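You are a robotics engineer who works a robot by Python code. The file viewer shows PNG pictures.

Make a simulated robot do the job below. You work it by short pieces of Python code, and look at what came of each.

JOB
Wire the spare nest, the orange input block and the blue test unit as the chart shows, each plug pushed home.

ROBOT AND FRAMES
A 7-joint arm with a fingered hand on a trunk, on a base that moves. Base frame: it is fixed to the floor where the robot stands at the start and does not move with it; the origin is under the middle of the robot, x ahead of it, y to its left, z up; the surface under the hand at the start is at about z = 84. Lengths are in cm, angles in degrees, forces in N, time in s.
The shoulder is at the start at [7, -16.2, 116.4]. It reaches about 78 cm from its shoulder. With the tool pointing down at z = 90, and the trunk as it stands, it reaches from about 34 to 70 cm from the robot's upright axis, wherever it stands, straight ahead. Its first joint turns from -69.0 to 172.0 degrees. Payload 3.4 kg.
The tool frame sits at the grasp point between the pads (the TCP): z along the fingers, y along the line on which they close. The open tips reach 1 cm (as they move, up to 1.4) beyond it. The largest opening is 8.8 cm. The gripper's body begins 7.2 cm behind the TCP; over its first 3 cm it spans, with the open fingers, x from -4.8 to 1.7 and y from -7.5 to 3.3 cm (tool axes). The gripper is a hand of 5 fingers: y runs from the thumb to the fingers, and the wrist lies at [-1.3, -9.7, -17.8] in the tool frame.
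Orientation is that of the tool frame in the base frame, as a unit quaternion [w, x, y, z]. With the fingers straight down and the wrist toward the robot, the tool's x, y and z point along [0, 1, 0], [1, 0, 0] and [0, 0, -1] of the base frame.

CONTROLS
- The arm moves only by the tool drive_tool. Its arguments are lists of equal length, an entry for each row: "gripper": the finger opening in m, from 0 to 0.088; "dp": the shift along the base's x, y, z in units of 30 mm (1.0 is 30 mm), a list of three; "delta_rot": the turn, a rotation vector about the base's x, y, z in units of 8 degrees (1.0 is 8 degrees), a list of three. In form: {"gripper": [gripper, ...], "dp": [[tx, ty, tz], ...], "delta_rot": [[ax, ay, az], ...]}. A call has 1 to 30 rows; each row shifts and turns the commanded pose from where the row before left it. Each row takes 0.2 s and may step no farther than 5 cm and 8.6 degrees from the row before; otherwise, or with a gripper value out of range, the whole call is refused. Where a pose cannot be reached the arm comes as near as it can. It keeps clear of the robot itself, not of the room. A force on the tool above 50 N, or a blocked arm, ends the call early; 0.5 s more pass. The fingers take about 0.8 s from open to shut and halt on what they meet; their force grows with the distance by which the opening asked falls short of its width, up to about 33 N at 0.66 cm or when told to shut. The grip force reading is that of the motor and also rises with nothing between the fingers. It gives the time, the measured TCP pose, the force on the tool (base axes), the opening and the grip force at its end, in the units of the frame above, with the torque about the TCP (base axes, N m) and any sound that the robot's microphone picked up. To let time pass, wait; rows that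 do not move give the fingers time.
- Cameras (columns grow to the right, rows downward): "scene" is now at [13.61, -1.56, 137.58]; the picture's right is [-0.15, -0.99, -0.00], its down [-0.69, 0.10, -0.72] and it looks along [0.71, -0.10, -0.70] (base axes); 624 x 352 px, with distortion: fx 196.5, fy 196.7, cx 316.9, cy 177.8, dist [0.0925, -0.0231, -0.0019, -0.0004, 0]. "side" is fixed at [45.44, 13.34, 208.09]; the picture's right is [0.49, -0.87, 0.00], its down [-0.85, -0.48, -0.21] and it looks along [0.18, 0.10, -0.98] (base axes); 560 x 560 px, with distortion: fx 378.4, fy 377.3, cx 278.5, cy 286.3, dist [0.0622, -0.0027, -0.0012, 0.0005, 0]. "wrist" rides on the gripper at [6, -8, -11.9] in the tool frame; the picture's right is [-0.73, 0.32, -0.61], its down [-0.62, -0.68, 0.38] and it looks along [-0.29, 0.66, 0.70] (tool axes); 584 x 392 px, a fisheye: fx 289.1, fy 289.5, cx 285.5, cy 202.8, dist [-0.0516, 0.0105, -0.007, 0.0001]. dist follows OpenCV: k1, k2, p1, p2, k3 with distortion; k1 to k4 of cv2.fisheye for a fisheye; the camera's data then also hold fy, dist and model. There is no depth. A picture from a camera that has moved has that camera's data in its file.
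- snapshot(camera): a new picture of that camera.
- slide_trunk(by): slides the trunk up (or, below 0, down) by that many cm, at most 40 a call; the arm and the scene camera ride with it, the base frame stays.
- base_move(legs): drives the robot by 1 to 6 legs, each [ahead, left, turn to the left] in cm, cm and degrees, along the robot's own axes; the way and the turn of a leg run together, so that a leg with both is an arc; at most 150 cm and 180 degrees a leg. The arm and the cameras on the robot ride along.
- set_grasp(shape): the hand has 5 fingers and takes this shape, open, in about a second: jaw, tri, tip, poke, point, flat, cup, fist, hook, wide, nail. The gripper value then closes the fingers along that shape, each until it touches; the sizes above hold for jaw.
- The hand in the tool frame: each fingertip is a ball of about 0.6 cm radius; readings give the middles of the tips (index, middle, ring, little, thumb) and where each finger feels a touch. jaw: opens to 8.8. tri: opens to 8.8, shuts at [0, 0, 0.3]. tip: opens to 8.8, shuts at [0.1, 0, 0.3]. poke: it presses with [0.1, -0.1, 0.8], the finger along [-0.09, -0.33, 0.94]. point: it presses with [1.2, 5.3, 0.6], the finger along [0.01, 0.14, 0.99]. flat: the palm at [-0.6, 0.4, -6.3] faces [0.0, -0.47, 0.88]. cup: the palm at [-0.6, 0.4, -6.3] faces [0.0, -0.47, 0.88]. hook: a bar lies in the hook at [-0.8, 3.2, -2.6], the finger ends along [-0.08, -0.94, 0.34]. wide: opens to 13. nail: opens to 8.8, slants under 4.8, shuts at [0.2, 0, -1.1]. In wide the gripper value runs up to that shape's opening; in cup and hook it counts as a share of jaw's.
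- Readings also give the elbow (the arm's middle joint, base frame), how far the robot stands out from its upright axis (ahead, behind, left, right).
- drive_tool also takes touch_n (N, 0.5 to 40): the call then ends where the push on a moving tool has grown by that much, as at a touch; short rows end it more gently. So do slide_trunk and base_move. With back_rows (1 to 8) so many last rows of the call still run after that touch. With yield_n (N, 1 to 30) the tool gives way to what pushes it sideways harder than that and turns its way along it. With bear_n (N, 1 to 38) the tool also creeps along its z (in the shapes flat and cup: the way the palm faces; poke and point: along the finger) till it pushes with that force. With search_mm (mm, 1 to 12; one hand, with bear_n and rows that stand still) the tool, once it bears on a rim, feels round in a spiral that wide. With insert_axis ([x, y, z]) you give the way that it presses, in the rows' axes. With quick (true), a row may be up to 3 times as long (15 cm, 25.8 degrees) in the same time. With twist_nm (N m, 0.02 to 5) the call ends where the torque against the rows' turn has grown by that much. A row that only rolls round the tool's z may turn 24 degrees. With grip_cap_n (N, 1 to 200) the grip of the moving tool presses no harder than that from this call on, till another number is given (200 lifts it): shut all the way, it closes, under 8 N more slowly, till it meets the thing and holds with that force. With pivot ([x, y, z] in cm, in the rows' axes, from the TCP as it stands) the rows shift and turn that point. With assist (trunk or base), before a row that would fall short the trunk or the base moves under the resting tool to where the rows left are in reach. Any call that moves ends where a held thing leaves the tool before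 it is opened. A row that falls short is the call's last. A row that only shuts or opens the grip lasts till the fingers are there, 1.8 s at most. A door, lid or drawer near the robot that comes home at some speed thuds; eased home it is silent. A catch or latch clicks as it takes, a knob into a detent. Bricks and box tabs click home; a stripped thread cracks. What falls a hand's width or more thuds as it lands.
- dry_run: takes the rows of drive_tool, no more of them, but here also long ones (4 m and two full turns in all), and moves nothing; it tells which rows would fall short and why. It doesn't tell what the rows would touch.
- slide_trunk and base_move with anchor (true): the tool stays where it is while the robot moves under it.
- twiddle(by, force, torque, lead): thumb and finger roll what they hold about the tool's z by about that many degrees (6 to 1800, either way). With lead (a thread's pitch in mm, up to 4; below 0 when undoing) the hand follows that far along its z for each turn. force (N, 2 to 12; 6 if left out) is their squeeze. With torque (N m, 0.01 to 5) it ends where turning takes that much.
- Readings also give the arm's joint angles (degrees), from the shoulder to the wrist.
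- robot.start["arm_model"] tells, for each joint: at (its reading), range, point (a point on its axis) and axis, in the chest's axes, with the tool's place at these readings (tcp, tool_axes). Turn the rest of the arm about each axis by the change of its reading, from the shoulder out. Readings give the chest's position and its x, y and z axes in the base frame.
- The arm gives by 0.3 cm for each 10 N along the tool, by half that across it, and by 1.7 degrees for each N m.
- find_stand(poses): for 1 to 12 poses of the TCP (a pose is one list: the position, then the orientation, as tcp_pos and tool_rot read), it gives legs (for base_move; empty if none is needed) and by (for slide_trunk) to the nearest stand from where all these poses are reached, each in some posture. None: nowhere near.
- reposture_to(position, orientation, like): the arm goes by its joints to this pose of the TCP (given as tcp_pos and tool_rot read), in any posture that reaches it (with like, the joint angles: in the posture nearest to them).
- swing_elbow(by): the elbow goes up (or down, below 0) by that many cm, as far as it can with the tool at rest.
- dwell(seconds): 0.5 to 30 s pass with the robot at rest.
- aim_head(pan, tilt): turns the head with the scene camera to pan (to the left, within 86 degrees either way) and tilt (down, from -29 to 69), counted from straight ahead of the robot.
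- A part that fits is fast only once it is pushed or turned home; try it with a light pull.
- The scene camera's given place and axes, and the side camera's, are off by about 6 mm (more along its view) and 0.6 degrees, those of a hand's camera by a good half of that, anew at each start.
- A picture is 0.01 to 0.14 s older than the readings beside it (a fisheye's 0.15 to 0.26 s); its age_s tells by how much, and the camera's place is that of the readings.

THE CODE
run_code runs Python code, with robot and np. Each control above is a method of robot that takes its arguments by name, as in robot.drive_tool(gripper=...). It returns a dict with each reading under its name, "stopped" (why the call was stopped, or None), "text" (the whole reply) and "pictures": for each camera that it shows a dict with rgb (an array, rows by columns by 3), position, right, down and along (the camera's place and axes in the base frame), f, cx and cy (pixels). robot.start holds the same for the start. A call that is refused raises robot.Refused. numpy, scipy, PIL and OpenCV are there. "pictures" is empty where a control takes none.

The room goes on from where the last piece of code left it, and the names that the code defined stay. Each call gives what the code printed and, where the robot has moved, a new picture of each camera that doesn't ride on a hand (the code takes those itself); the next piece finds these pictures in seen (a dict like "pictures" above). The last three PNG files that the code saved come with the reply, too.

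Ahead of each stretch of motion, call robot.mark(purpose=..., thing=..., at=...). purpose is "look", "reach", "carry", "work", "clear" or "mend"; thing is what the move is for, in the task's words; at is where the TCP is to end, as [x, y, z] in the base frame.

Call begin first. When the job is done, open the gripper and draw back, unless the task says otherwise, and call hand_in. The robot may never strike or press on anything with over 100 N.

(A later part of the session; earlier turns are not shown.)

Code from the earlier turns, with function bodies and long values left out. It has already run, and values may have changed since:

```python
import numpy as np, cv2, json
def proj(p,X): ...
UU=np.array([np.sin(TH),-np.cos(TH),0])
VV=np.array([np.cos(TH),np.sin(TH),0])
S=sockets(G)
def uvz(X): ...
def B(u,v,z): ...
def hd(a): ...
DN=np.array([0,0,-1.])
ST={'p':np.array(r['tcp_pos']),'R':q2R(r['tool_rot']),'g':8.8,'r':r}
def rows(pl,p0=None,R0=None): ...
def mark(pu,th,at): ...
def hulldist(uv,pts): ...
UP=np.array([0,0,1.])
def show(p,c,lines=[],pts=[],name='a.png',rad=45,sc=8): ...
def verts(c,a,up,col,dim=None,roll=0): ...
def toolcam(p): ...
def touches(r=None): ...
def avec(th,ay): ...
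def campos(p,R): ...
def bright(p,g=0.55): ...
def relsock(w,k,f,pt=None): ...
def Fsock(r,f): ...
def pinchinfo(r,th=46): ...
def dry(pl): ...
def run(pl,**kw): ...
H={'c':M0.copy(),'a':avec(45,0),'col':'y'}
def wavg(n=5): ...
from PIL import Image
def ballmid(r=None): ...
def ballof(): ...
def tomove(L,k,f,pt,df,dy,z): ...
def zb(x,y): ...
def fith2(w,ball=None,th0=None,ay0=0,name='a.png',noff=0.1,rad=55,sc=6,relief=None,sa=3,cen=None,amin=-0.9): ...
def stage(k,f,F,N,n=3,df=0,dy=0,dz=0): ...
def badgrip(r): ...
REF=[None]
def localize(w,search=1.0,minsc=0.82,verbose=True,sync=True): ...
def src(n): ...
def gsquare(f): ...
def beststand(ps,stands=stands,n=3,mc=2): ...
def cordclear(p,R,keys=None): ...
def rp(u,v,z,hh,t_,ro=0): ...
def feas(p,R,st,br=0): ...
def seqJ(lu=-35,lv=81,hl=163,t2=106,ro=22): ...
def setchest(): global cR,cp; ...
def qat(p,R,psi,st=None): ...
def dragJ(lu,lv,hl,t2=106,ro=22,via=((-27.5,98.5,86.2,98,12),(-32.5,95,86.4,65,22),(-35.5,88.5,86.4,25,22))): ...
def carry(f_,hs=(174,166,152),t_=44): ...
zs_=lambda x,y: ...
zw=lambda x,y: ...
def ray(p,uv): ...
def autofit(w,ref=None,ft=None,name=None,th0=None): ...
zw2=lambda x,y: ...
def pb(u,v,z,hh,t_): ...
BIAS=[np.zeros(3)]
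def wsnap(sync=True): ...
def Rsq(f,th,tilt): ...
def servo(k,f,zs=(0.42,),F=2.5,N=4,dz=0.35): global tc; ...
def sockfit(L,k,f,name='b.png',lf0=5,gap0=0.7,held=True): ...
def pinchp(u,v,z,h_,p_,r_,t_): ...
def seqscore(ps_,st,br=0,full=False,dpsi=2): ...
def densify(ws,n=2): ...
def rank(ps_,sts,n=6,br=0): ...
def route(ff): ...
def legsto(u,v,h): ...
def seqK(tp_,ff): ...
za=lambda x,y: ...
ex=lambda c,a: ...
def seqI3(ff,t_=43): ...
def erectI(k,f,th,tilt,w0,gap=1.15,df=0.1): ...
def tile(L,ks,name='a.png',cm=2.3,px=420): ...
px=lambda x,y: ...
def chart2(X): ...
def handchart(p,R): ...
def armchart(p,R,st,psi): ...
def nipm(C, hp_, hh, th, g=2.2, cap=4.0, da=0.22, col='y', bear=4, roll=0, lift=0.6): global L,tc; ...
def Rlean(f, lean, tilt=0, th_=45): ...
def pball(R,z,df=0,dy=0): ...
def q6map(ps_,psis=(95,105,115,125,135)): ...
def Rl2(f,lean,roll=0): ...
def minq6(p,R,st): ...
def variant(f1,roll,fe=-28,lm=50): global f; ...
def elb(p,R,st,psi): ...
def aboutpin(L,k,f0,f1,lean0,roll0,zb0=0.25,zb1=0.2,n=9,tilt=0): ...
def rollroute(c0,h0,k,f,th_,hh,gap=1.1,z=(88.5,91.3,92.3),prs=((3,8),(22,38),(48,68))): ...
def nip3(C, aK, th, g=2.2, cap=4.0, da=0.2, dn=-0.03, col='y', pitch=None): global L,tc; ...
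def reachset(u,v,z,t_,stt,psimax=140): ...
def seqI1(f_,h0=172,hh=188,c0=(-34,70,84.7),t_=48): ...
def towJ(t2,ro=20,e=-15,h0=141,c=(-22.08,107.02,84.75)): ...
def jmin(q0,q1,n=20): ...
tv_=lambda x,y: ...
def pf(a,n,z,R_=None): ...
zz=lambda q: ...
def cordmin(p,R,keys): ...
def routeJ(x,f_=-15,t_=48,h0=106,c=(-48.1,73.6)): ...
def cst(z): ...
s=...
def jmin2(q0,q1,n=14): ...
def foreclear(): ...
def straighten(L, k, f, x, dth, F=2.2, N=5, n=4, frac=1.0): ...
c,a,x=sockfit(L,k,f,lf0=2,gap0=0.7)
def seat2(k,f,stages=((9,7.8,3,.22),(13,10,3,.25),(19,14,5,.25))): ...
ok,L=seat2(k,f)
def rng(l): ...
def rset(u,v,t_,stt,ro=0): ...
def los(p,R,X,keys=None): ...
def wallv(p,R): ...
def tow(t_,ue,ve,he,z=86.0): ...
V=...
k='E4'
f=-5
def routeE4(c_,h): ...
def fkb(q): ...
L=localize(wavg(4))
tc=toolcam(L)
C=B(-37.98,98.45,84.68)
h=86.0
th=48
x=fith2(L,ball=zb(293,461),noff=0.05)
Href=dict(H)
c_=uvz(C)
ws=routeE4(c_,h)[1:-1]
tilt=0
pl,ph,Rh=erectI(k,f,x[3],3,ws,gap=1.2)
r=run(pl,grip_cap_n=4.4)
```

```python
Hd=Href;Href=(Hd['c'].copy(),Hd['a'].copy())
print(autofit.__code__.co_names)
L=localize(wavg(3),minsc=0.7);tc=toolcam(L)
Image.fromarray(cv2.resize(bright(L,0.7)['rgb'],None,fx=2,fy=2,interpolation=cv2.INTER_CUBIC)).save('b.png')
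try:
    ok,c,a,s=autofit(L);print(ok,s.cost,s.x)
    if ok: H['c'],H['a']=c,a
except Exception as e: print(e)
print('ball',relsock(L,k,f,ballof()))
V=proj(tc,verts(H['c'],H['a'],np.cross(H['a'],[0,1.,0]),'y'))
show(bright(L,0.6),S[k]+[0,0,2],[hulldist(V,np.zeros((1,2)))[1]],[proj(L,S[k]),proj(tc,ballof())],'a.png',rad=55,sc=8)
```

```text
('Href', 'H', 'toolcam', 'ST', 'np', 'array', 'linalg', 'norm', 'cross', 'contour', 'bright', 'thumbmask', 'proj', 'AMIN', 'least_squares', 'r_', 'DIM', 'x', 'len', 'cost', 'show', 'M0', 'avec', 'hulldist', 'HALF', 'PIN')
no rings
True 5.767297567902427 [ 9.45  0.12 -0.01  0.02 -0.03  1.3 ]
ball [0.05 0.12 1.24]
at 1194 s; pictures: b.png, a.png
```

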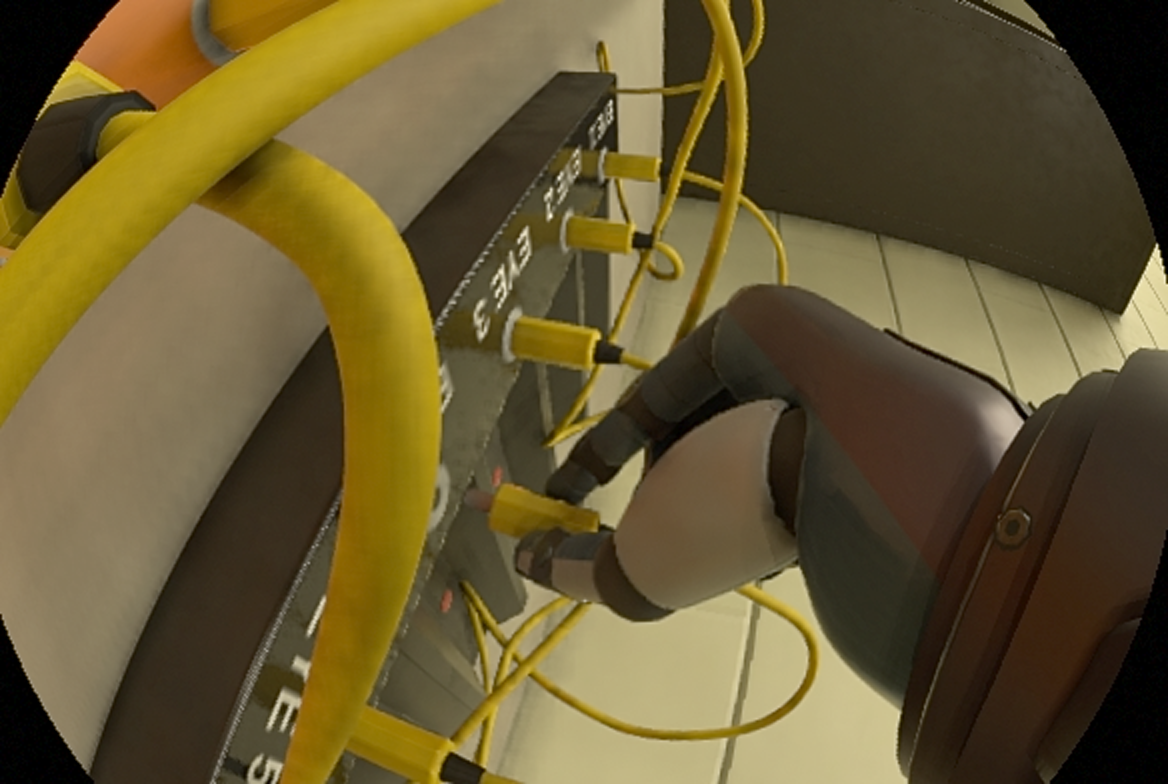

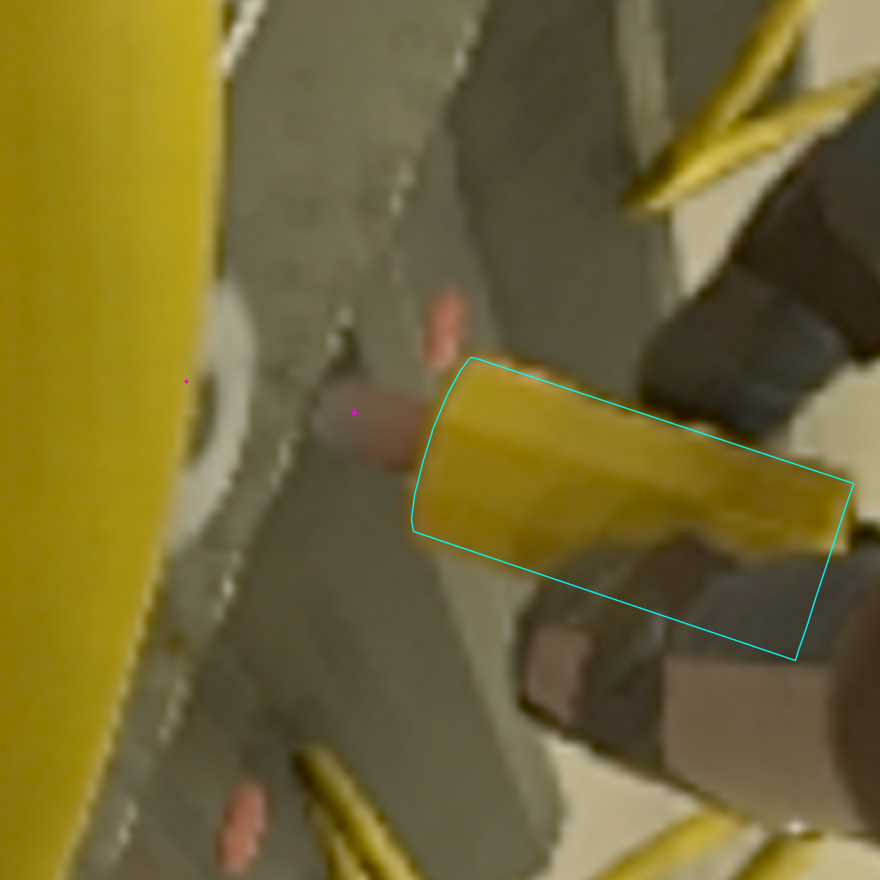

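```python
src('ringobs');print(campos(L['t'],L['Rt']),uvz(L['position']))
ims=[]
for q in ['E2','E3','E4','E5']:
    ring=[proj(L,[S[q]+rr*hd(a) for a in range(0,361,15)]) for rr in (0.9,)]
    ims.append(cv2.resize(show(bright(L,0.6),S[q]+[0,0,0.8],ring,[proj(L,S[q])],None,rad=36,sc=7),(500,500)))
Image.fromarray(np.vstack([np.hstack(ims[:2]),np.hstack(ims[2:])])).save('a.png')
```

```text
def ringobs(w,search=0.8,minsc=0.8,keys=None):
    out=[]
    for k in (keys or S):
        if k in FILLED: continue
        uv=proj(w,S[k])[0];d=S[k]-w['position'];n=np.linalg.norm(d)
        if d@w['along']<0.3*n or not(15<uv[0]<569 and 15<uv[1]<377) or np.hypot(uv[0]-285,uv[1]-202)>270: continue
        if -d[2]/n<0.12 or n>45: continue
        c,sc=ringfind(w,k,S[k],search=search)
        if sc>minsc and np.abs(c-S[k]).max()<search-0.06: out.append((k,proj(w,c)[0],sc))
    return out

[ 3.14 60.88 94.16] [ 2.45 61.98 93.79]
at 1194 s; pictures: a.png
```

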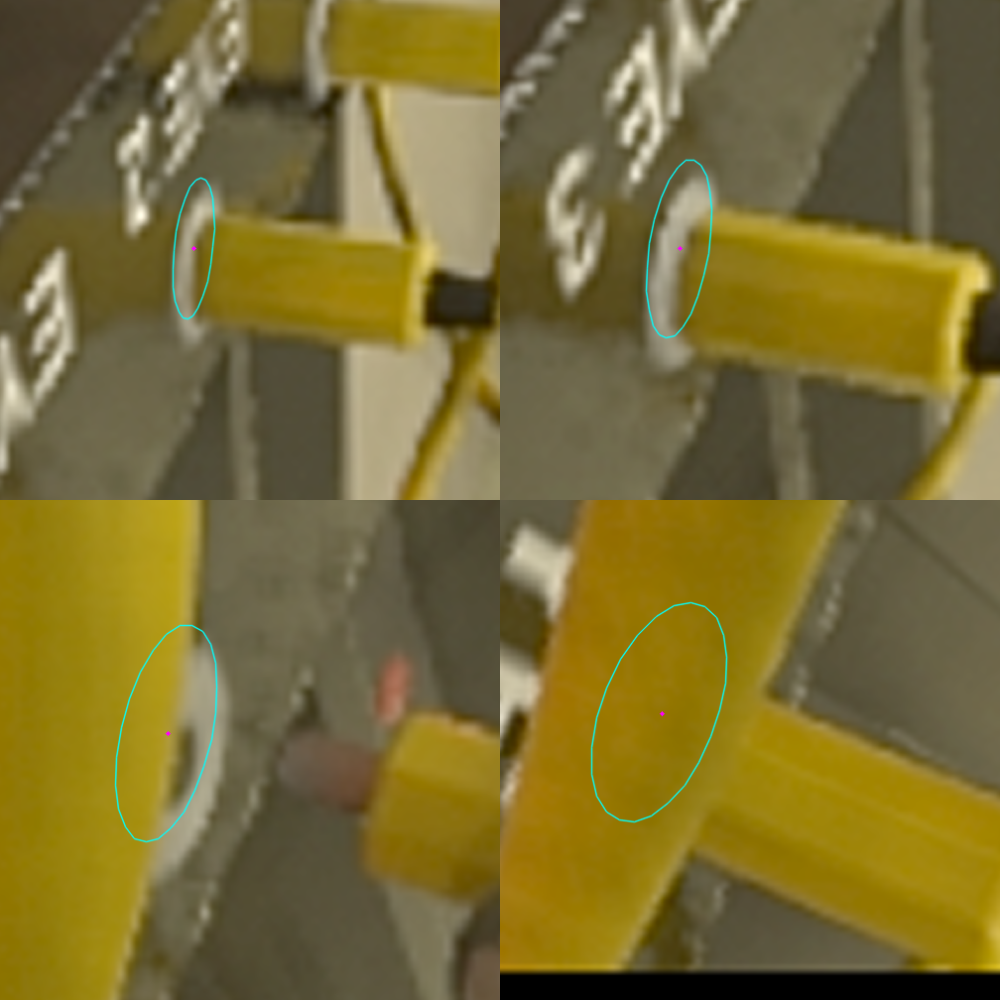

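```python
from scipy.ndimage import map_coordinates
def samp(w,X):
    uv=proj(w,X);return np.stack([map_coordinates(w['rgb'][...,i].astype(float),[uv[:,1],uv[:,0]],order=1) for i in range(3)],1)
def plugoff(w,q,zs):
    d=S[q]-w['position'];t=np.cross(d,UP);t/=np.linalg.norm(t);s=np.linspace(-1.35,1.35,109);out=[]
    for z in zs:
        c=samp(w,S[q]+[0,0,z]+s[:,None]*t);y=((c[:,0]+c[:,1])/2-c[:,2])/(c.sum(1)/3+25);hi=np.median(np.sort(y)[-35:]);lo=np.median(np.sort(y)[:25]);m=(hi+lo)/2
        on=np.where(y>m)[0]
        if len(on) and on[0]>0 and on[-1]<108:
            a=np.interp(m,y[on[0]-1:on[0]+1],s[on[0]-1:on[0]+1]);b=np.interp(-m,-y[on[-1]:on[-1]+2],s[on[-1]:on[-1]+2]);out.append((z,round((a+b)/2,2),round(b-a,2)))
    return uvz(t).round(2),out
for q,zs in (('E1',(0.6,1.2,1.8)),('E2',(0.6,1.2,1.8)),('E3',(0.6,1.2,1.8)),('E5',(1.3,1.7,2.1))): print(q,*plugoff(L,q,zs))
def ringscore(w,keys,sh,R_=0.93):
    tot=0
    for q in keys:
        g=np.mgrid[-1.3:1.31:0.06,-1.3:1.31:0.06].reshape(2,-1).T;rr=np.hypot(*g.T);X=S[q]-sh+g[:,:1]*UU+g[:,1:]*VV;c=samp(w,X)
        ok=(((c[:,0]+c[:,1])/2-c[:,2])/(c.sum(1)/3+25)<0.42)&(rr<1.3);m=((rr<R_)&(rr>0.42)).astype(float)
        tot+=np.corrcoef(m[ok],c[ok,2])[0,1]
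    return tot
from scipy.optimize import minimize
for q in ('E2','E3','E4'):
    o=minimize(lambda x:-ringscore(L,[q],B(x[0],x[1],0)),[-0.3,-0.2],method='Nelder-Mead',options=dict(xatol=0.005,initial_simplex=[[-0.3,-0.2],[-0.1,-0.2],[-0.3,0]]));print(q,o.x,-o.fun,uvz(S[q]-L['position']).round(1))
```

```text
E1 [0.44 0.9  0.  ] [(0.6, np.float64(0.16), np.float64(1.31)), (1.2, np.float64(0.22), np.float64(1.28)), (1.8, np.float64(0.18), np.float64(1.25))]
E2 [0.55 0.84 0.  ] [(0.6, np.float64(0.18), np.float64(1.42)), (1.2, np.float64(0.2), np.float64(1.4)), (1.8, np.float64(0.28), np.float64(1.34))]
E3 [0.7  0.71 0.  ] [(0.6, np.float64(0.27), np.float64(1.5)), (1.2, np.float64(0.24), np.float64(1.47)), (1.8, np.float64(0.23), np.float64(1.44))]
E5 [1. 0. 0.] [(1.3, np.float64(0.22), np.float64(1.35)), (1.7, np.float64(0.22), np.float64(1.33)), (2.1, np.float64(0.23), np.float64(1.32))]
E2 [ 0.12 -0.33] 0.7946807486434619 [-20.2  13.2  -6.6]
E3 [ 0.03 -0.35] 0.8274980676969451 [-13.5  13.2  -6.6]
E4 [-0.05 -0.4 ] 0.9079571210945756 [-6.7 13.2 -6.6]
at 1194 s; pictures: none, as the robot has not moved
```

```python
BIAS[0]=B(-0.22,-0.11,-0.13)
L=wsnap();print('ball',relsock(L,k,f,ballof()))
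p1=tomove(L,k,f,ballof(),0,0,0.42);mark('work','put the plug into EYE4',p1)
r=run([((ST['p']+p1)/2,ST['R'],0),(p1,ST['R'],0),(p1,ST['R'],0)],grip_cap_n=4.4);pinchinfo(r,th)
L=wavg(2);tc=toolcam(L)
Image.fromarray(cv2.resize(bright(L,0.7)['rgb'],None,fx=2,fy=2,interpolation=cv2.INTER_CUBIC)).save('b.png')
ok,c,a,s=autofit(L);print(ok,s.cost,s.x)
if ok: H['c'],H['a']=c,a
print('ball',relsock(L,k,f,ballof()))
V=proj(tc,verts(H['c'],H['a'],np.cross(H['a'],[0,1.,0]),'y'))
show(bright(L,0.6),S[k]+[0,0,1.3],[hulldist(V,np.zeros((1,2)))[1],proj(L,[S[k]+0.9*hd(a) for a in range(0,361,15)])],[proj(L,S[k]),proj(tc,ballof())],'a.png',rad=50,sc=9)
for q,zs in (('E2',(0.6,1.2)),('E3',(0.6,1.2)),('E5',(0.6,1.3,2.1))): print(q,*plugoff(L,q,zs))
```

```text
ball [-0.08  0.33  1.11]
t 1194.7 uvz [-4.17 75.24 90.14] err [ 0.14 -0.35  0.08] [-0.04 -0.01 -0.11] F [-0.9, -0.4, -0.4] open 0.75 3.0 q [  62.   85. -142.  125.  -69.  -54.   75.] stop None
   | touch: [[0.02, 0.5, 0.38], -, -, -, [-0.07, -0.83, 0.38]]
   | joints allow a turn about the tool's z of: [30.0, -30.0]
   index centre f 0.13 y 0.89 a 0.10 contact-centre f -0.00 y -0.39 a -0.07
   thumb centre f 0.08 y -1.34 a -0.02 contact-centre f 0.10 y 0.51 a -0.02
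False 65.38826285268547 [ 4.28 -0.05 -0.05 -0.    0.01  1.31]
ball [-0.15 -0.12  0.36]
E2 [0.55 0.83 0.  ] []
E3 [0.7  0.71 0.  ] [(0.6, np.float64(-0.3), np.float64(2.06))]
E5 [1.   0.01 0.  ] [(1.3, np.float64(0.17), np.float64(2.26))]
at 1195 s; pictures: scene, side, b.png, a.png
```

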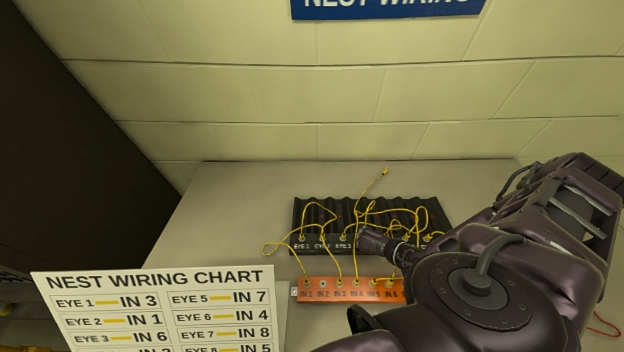

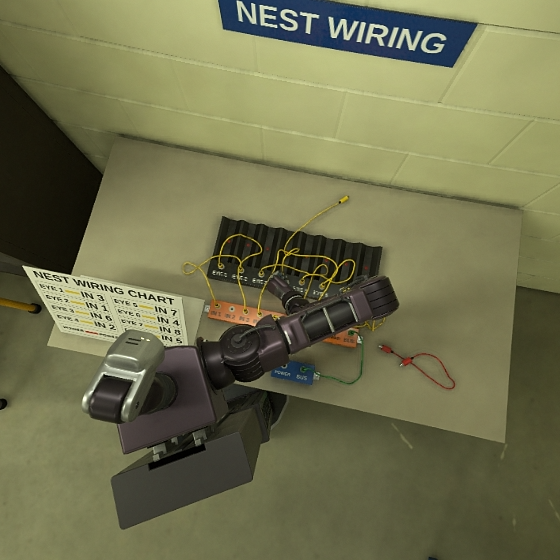

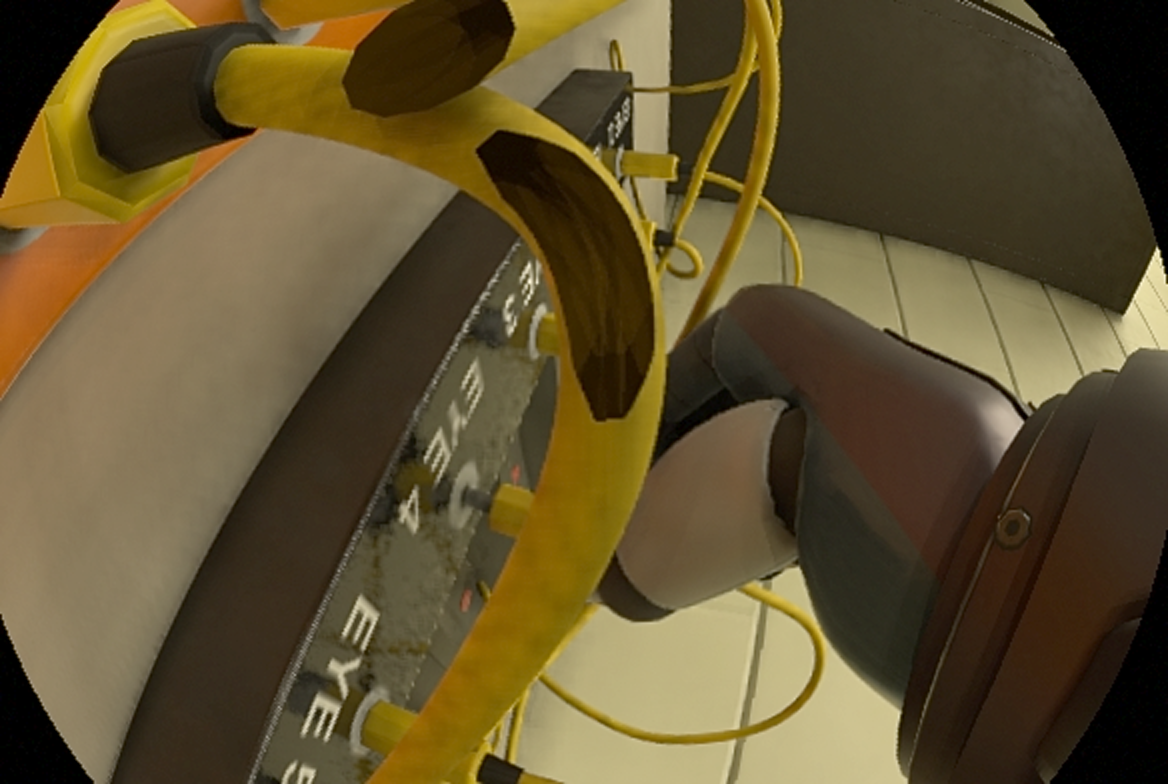

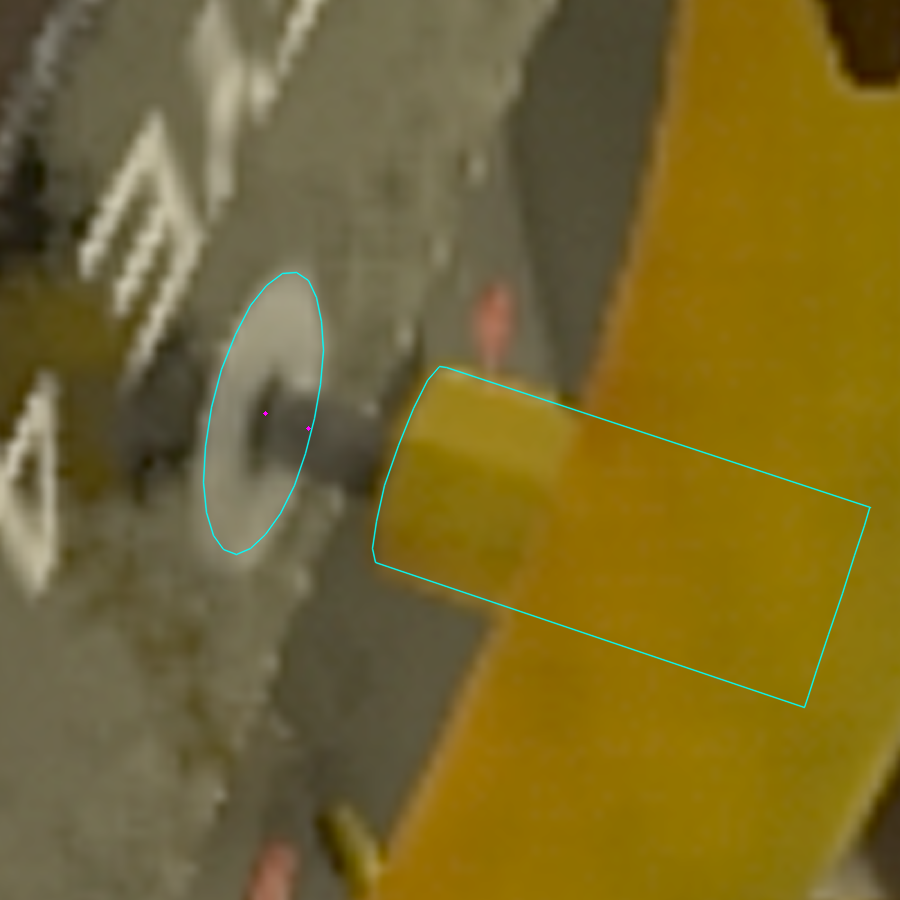

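```python
def shifted(w,sh):
    q=dict(w);q['t']=w['t']+sh;q['position']=w['position']+sh;return q
def locman(w,keys,x0=(0,0,0),sig=0.15):
    f_=lambda x:-ringscore(w,keys,B(*x))+0.004*np.sum((np.array(x)/sig)**2)
    o=minimize(f_,x0,method='Nelder-Mead',options=dict(xatol=0.004,fatol=1e-4,initial_simplex=np.array(x0)+np.r_[np.zeros((1,3)),0.12*np.eye(3)]))
    print('shift',o.x.round(2),'score',[round(ringscore(w,[q],B(*o.x)),2) for q in keys]);return shifted(w,B(*o.x))
for q in ('E3','E4','E5'):
    o=minimize(lambda x:-ringscore(L,[q],B(x[0],x[1],0)),[0,0],method='Nelder-Mead',options=dict(xatol=0.005,initial_simplex=[[0,0],[0.1,0],[0,0.1]]));print(q,o.x,-o.fun,uvz(S[q]-L['position']).round(1))
L2=locman(L,['E3','E4','E5']);print('ball',relsock(L2,k,f,ballof()),'pinch',relsock(L2,k,f,ballmid()))
ims=[]
for q in ['E3','E4','E5']:
    V=proj(L2,verts(S[q]+[0,0,1.35],DN,VV,'y')) if q!='E4' else proj(tc,verts(H['c'],H['a'],np.cross(H['a'],[0,1.,0]),'y'))
    ims.append(cv2.resize(show(bright(L2,0.6),S[q]+[0,0,0.5],[proj(L2,[S[q]+0.9*hd(a) for a in range(0,361,15)]),hulldist(V,np.zeros((1,2)))[1]],[proj(L2,S[q])],None,rad=28,sc=9),(500,500)))
Image.fromarray(np.hstack(ims)).save('a.png')
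```

```text
E3 [ 0.03 -0.01] 0.8126828101574536 [-13.7  13.5  -5.7]
E4 [-0.04 -0.01] 0.6989402946926199 [-6.9 13.5 -5.7]
E5 [-0.14  0.05] 0.8414936829338746 [-0.2 13.5 -5.7]
shift [-0.13  0.18 -0.08] score [np.float64(0.82), np.float64(0.71), np.float64(0.85)]
ball [0.03 0.02 0.29] pinch [0.27 0.08 2.47]
at 1195 s; pictures: a.png
```

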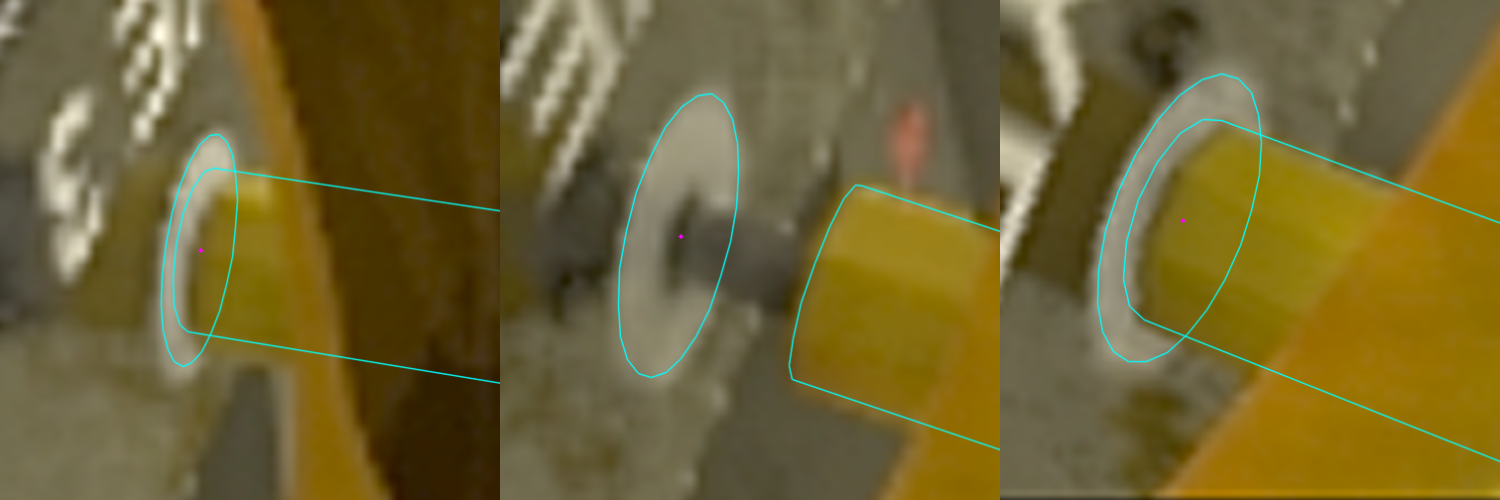

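```python
BIAS[0]=B(-0.3,0.0,-0.18)
mark('work','put the plug into EYE4',ST['p']-[0,0,0.35])
r=stage(k,f,2,4.6,dz=0.27,df=0.04,dy=0.03)
def viewE4():
    global tc
    L=wavg(3);L=locman(L,['E3','E4','E5'],sig=0.12);tc=toolcam(L);ST['p']=L['t'].copy();print('F',Fsock(ST['r'],f),'model ball',relsock(L,k,f,ballof()),'pinch',relsock(L,k,f,ballmid()))
    V=proj(tc,verts(H['c'],H['a'],np.cross(H['a'],[0,1.,0]),'y'))
    show(bright(L,0.55),S[k]+[0,0,1.3],[hulldist(V,np.zeros((1,2)))[1],proj(L,[S[k]+0.9*hd(a) for a in range(0,361,15)])],[proj(L,S[k]+np.outer([0,0.25,0.5,0.75],UP))],'a.png',rad=48,sc=10);return L
L=viewE4()
```

```text
t 1196.0 uvz [-4.41 75.16 89.95] err [-0.05 -0.18  0.16] [-0.08 -0.12 -0.02] F [0.4, 0.4, 2.9] open 0.63 4.6 q [  62.   85. -142.  125.  -69.  -55.   75.] stop None
   | mean force: [0.32, 0.27, 2.62]
   | touch: [[-0.01, 0.44, 0.32], -, -, -, [-0.11, -0.83, 0.37]]
   | joints allow a turn about the tool's z of: [30.0, -30.0]
   index centre f 0.13 y 0.89 a 0.10 contact-centre f -0.03 y -0.45 a -0.13
   thumb centre f 0.05 y -1.19 a -0.19 contact-centre f 0.15 y 0.36 a 0.12
shift [ 0.12  0.09 -0.06] score [np.float64(0.83), np.float64(0.63), np.float64(0.86)]
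F [0.37 0.2  2.62] model ball [0.03 0.02 0.05] pinch [0.25 0.14 2.32]
at 1196 s; pictures: scene, side, a.png
```

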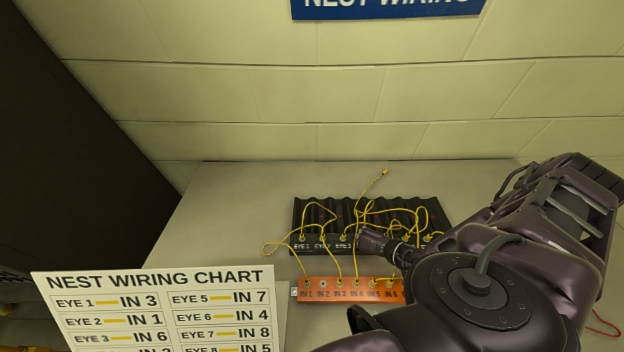

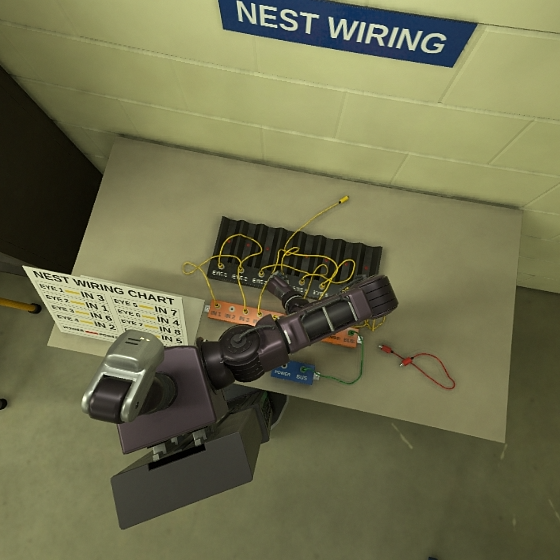

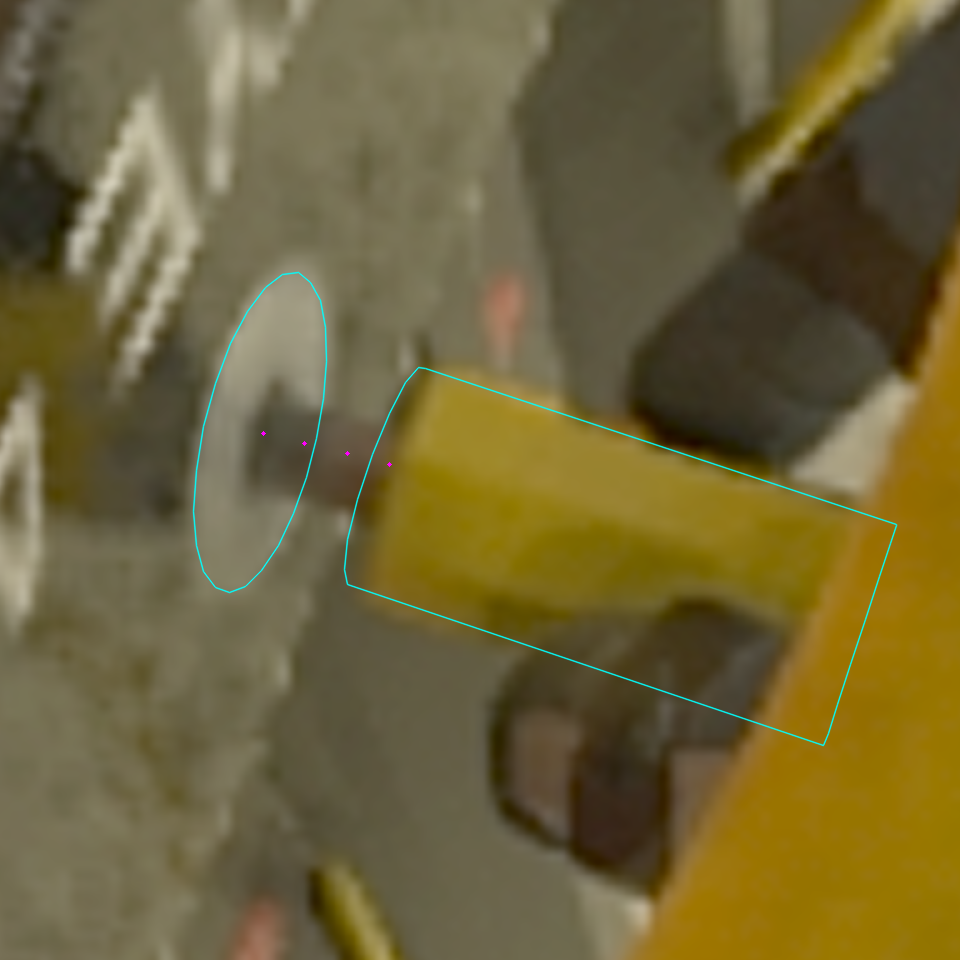

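```python
c,a,x=sockfit(L,k,f,gap0=0.75)
print(ST['r']['fingertips'],touches(ST['r']),badgrip(ST['r']))
```

```text
lean f 13.9 y 3.2 gap 0.78 | plug axis off pinch f 0.30 y -0.02, centre ahead 0.19 cost 1.4
[[0.07, 0.89, 0.43], [-0.78, -0.18, -4.55], [-2.1, -0.46, -5.13], [-3.06, -0.61, -5.55], [-0.1, -1.19, 0.18]] [[-0.01, 0.44, 0.32], None, None, None, [-0.11, -0.83, 0.37]] False
at 1196 s; pictures: b.png
```

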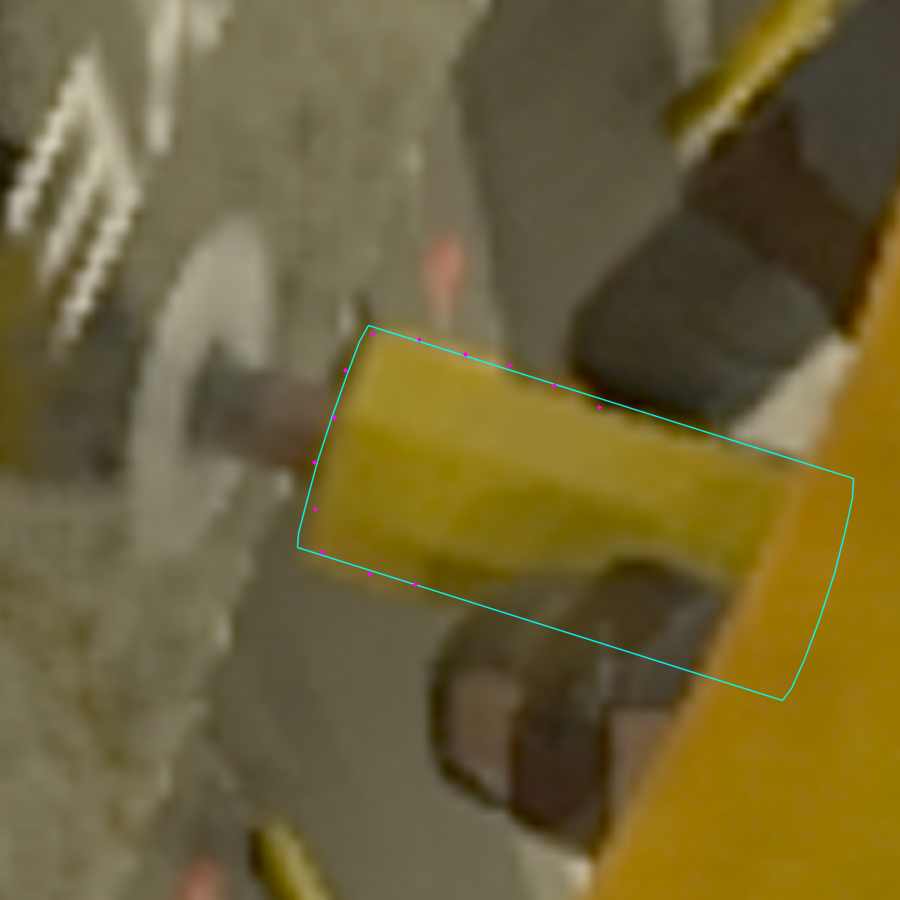

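```python
mark('work','put the plug into EYE4',ST['p'])
r=straighten(L,k,f,[11,3],2,frac=0.9)
L=viewE4();c,a,x=sockfit(L,k,f,gap0=0.75)
```

```text
shift -0.38 -0.1 chart (25.4, 'palm')
t 1197.3 uvz [-4.15 74.68 89.87] err [-0.07 -0.37  0.17] [ 0.   -0.01  0.04] F [-0.4, 0.3, 1.9] open 0.79 3.0 q [  60.   83. -143.  125.  -70.  -59.   74.] stop None
   | touch: [[-0.04, 0.53, 0.39], -, -, -, [-0.12, -0.82, 0.23]]
   | joints allow a turn about the tool's z of: [20.0, -30.0]
   index centre f 0.13 y 0.89 a 0.10 contact-centre f 0.04 y -0.36 a -0.11
   thumb centre f 0.05 y -1.19 a -0.19 contact-centre f 0.05 y 0.37 a 0.02
shift [ 0.07  0.06 -0.01] score [np.float64(0.85), np.float64(0.63), np.float64(0.87)]
F [-0.33  0.38  1.9 ] model ball [-0.3  -0.11  0.06] pinch [-0.17  0.02  2.34]
lean f 3.0 y 0.6 gap 0.78 | plug axis off pinch f 0.30 y -0.02, centre ahead 0.20 cost 2.9
at 1197 s; pictures: scene, side, a.png, b.png
```

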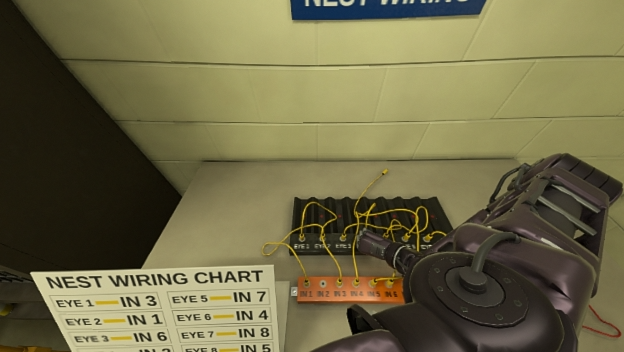

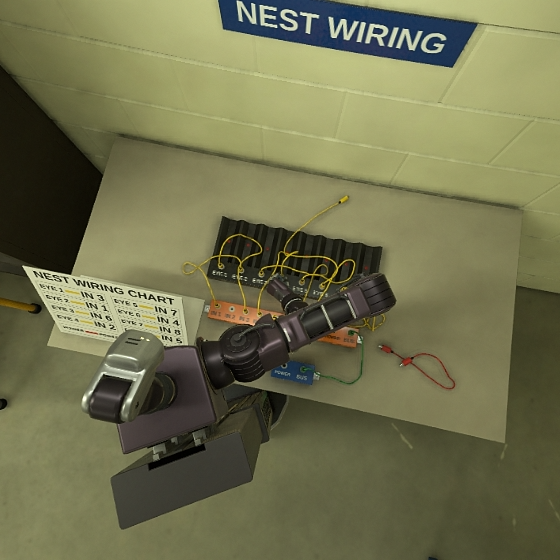

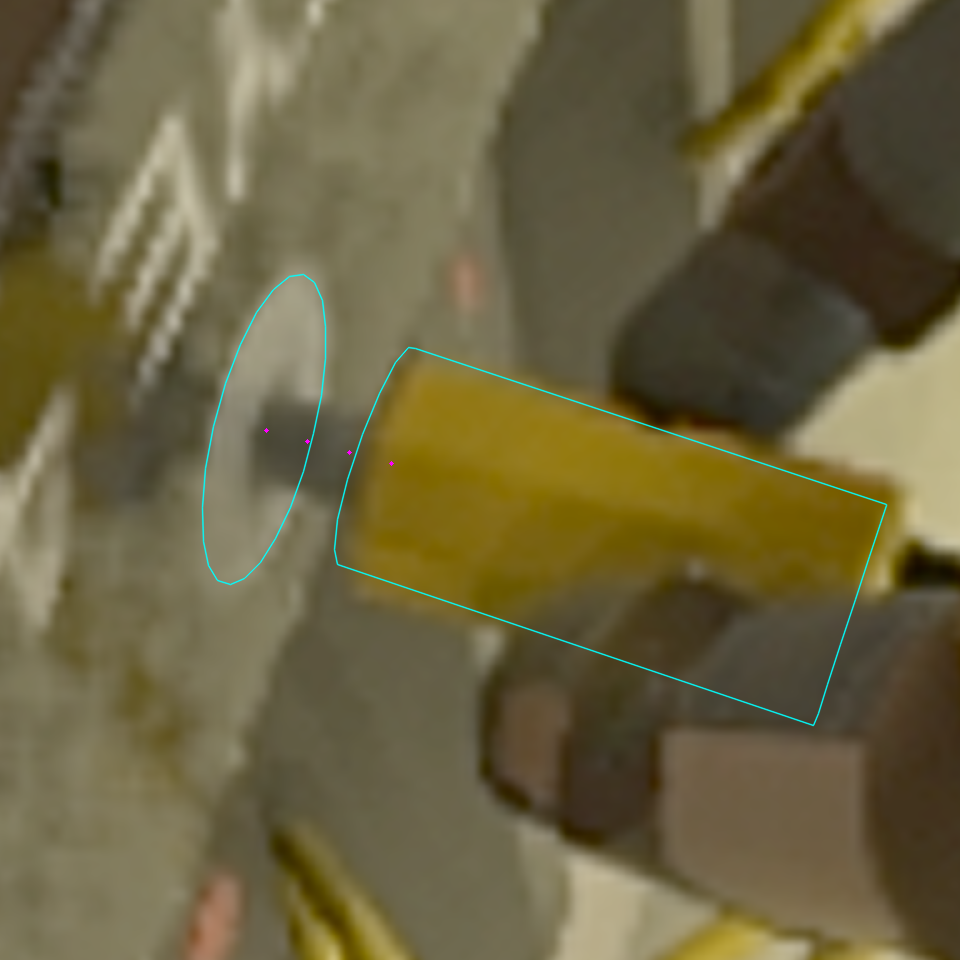

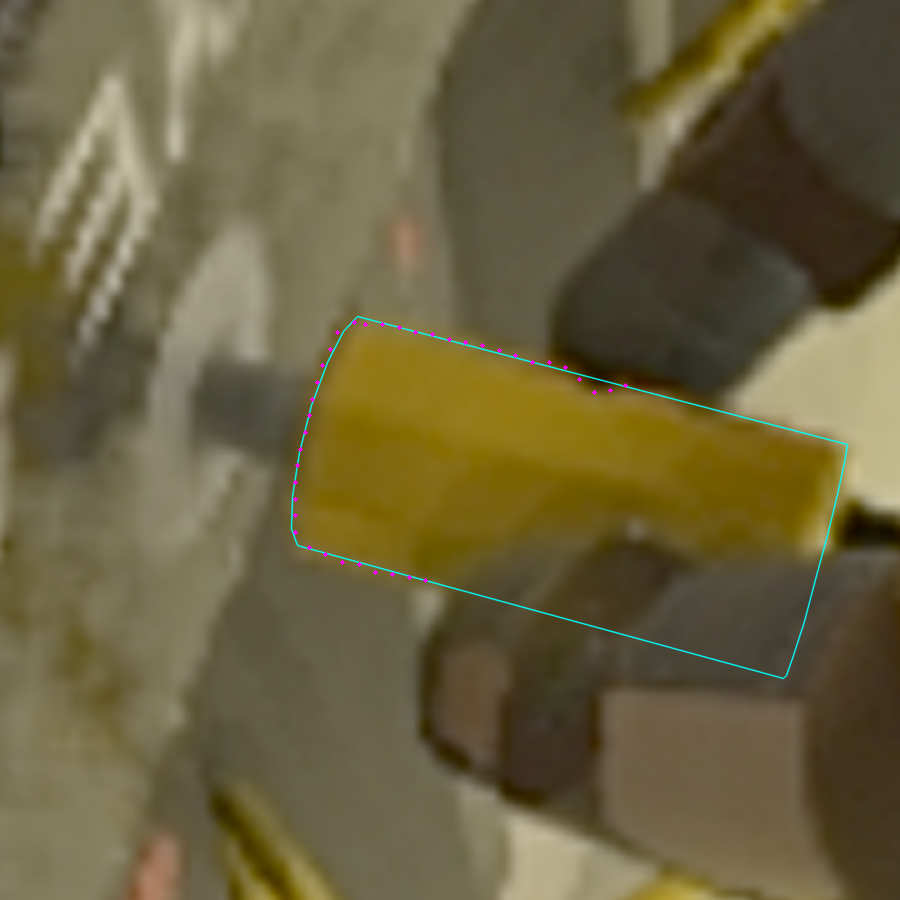

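```python
mark('work','press the plug home in EYE4',ST['p']-[0,0,0.8])
r=stage(k,f,6,6,n=3,dz=0.2);L=viewE4();print(badgrip(r));c,a,x=sockfit(L,k,f,gap0=0.7)
```

```text
t 1198.5 uvz [-4.23 74.68 89.76] err [-0.06 -0.27  0.26] [ 0.07 -0.14 -0.1 ] F [-0.8, 1.0, 4.2] open 0.58 5.6 q [  60.   82. -143.  124.  -70.  -60.   74.] stop None
   | mean force: [0.45, 0.51, 3.38]
   | touch: [[-0.01, 0.55, 0.41], -, -, -, [-0.21, -0.74, 0.43]]
   | joints allow a turn about the tool's z of: [20.0, -30.0]
   index centre f 0.13 y 0.89 a 0.10 contact-centre f 0.04 y -0.34 a -0.07
   thumb centre f 0.18 y -1.15 a -0.13 contact-centre f 0.13 y 0.41 a 0.02
shift [-0.03  0.15 -0.08] score [np.float64(0.81), np.float64(0.59), np.float64(0.87)]
F [0.55 0.4  3.38] model ball [-0.24 -0.06 -0.13] pinch [-0.04  0.09  2.13]
False
lean f 9.7 y 2.8 gap 0.69 | plug axis off pinch f 0.40 y 0.00, centre ahead 0.05 cost 4.1
at 1198 s; pictures: scene, side, a.png, b.png
```

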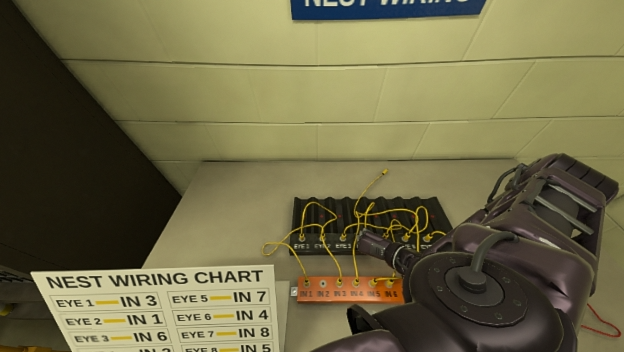

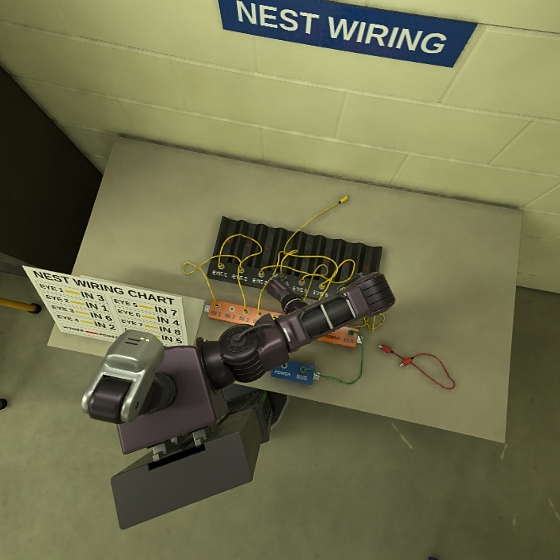

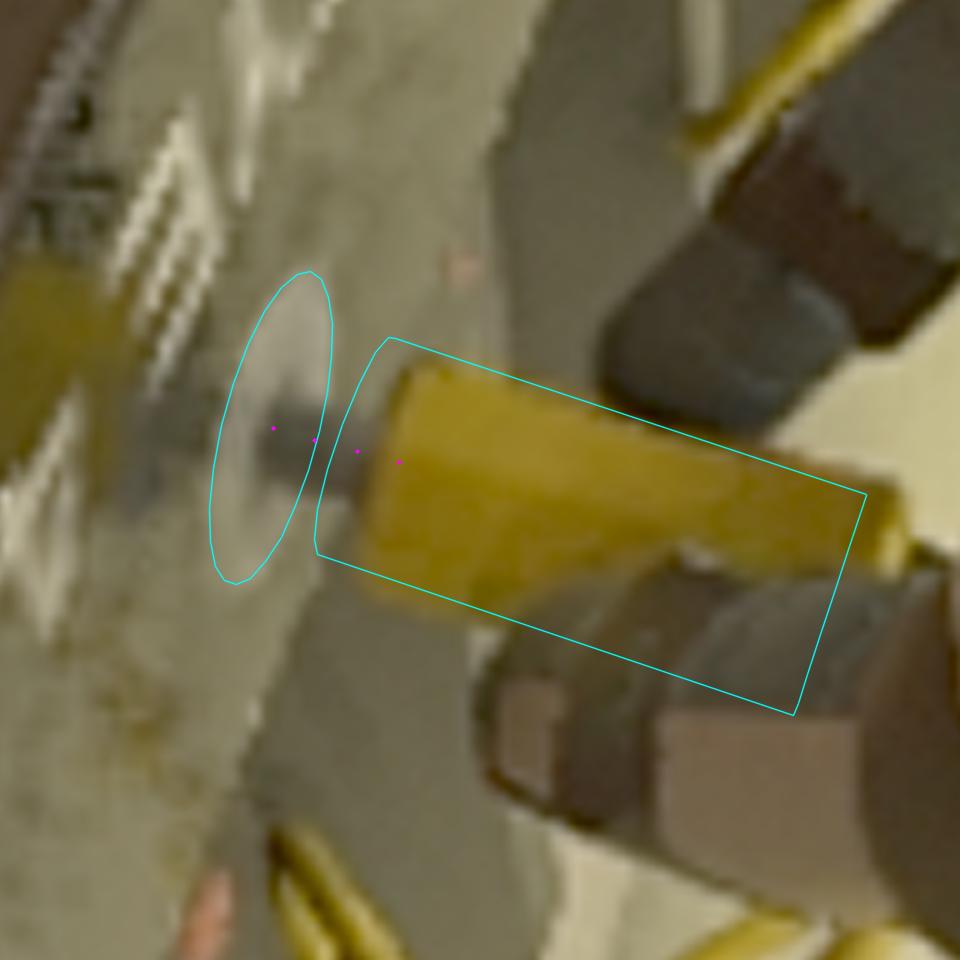

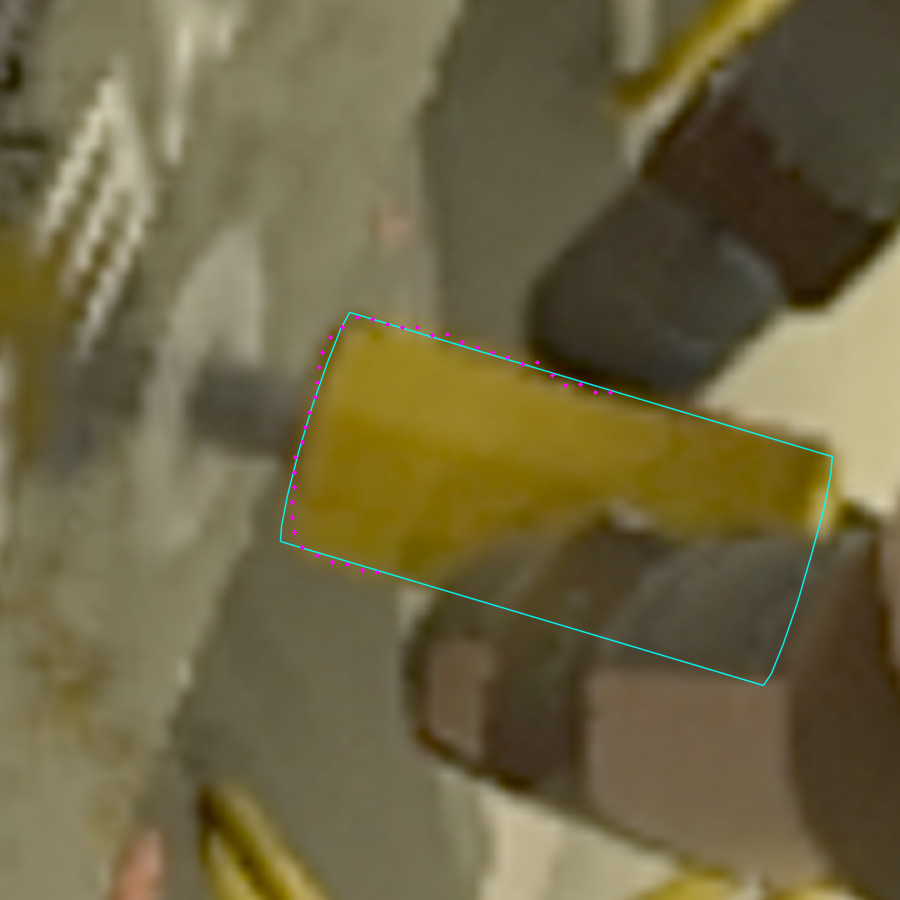

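```python
mark('work','press the plug home in EYE4',ST['p']-[0,0,0.8])
r=stage(k,f,9,7.8,n=3,dz=0.22,df=-0.05,dy=-0.02);L=viewE4();print(badgrip(r));c,a,x=sockfit(L,k,f,gap0=0.65)
```

```text
t 1199.2 uvz [-4.22 74.49 89.54] err [-0.24 -0.37  0.25] [0.14 0.16 0.2 ] F [-1.0, 0.4, 5.2] open 0.52 7.7 q [  59.   82. -143.  124.  -70.  -60.   75.] stop None
   | mean force: [0.03, 0.8, 5.73]
   | touch: [[0.07, 0.64, 0.41], -, -, -, [-0.32, -0.84, 0.26]]
   | joints allow a turn about the tool's z of: [20.0, -30.0]
   index centre f 0.13 y 0.89 a 0.10 contact-centre f -0.01 y -0.25 a -0.01
   thumb centre f 0.17 y -1.08 a -0.36 contact-centre f 0.09 y 0.24 a 0.05
shift [ 0.08  0.14 -0.07] score [np.float64(0.83), np.float64(0.51), np.float64(0.84)]
F [0.2  0.78 5.73] model ball [-0.42 -0.05 -0.35] pinch [-0.22  0.12  2.03]
False
lean f 5.5 y 3.2 gap 0.59 | plug axis off pinch f 0.41 y -0.00, centre ahead 0.06 cost 4.0
at 1199 s; pictures: scene, side, a.png, b.png
```

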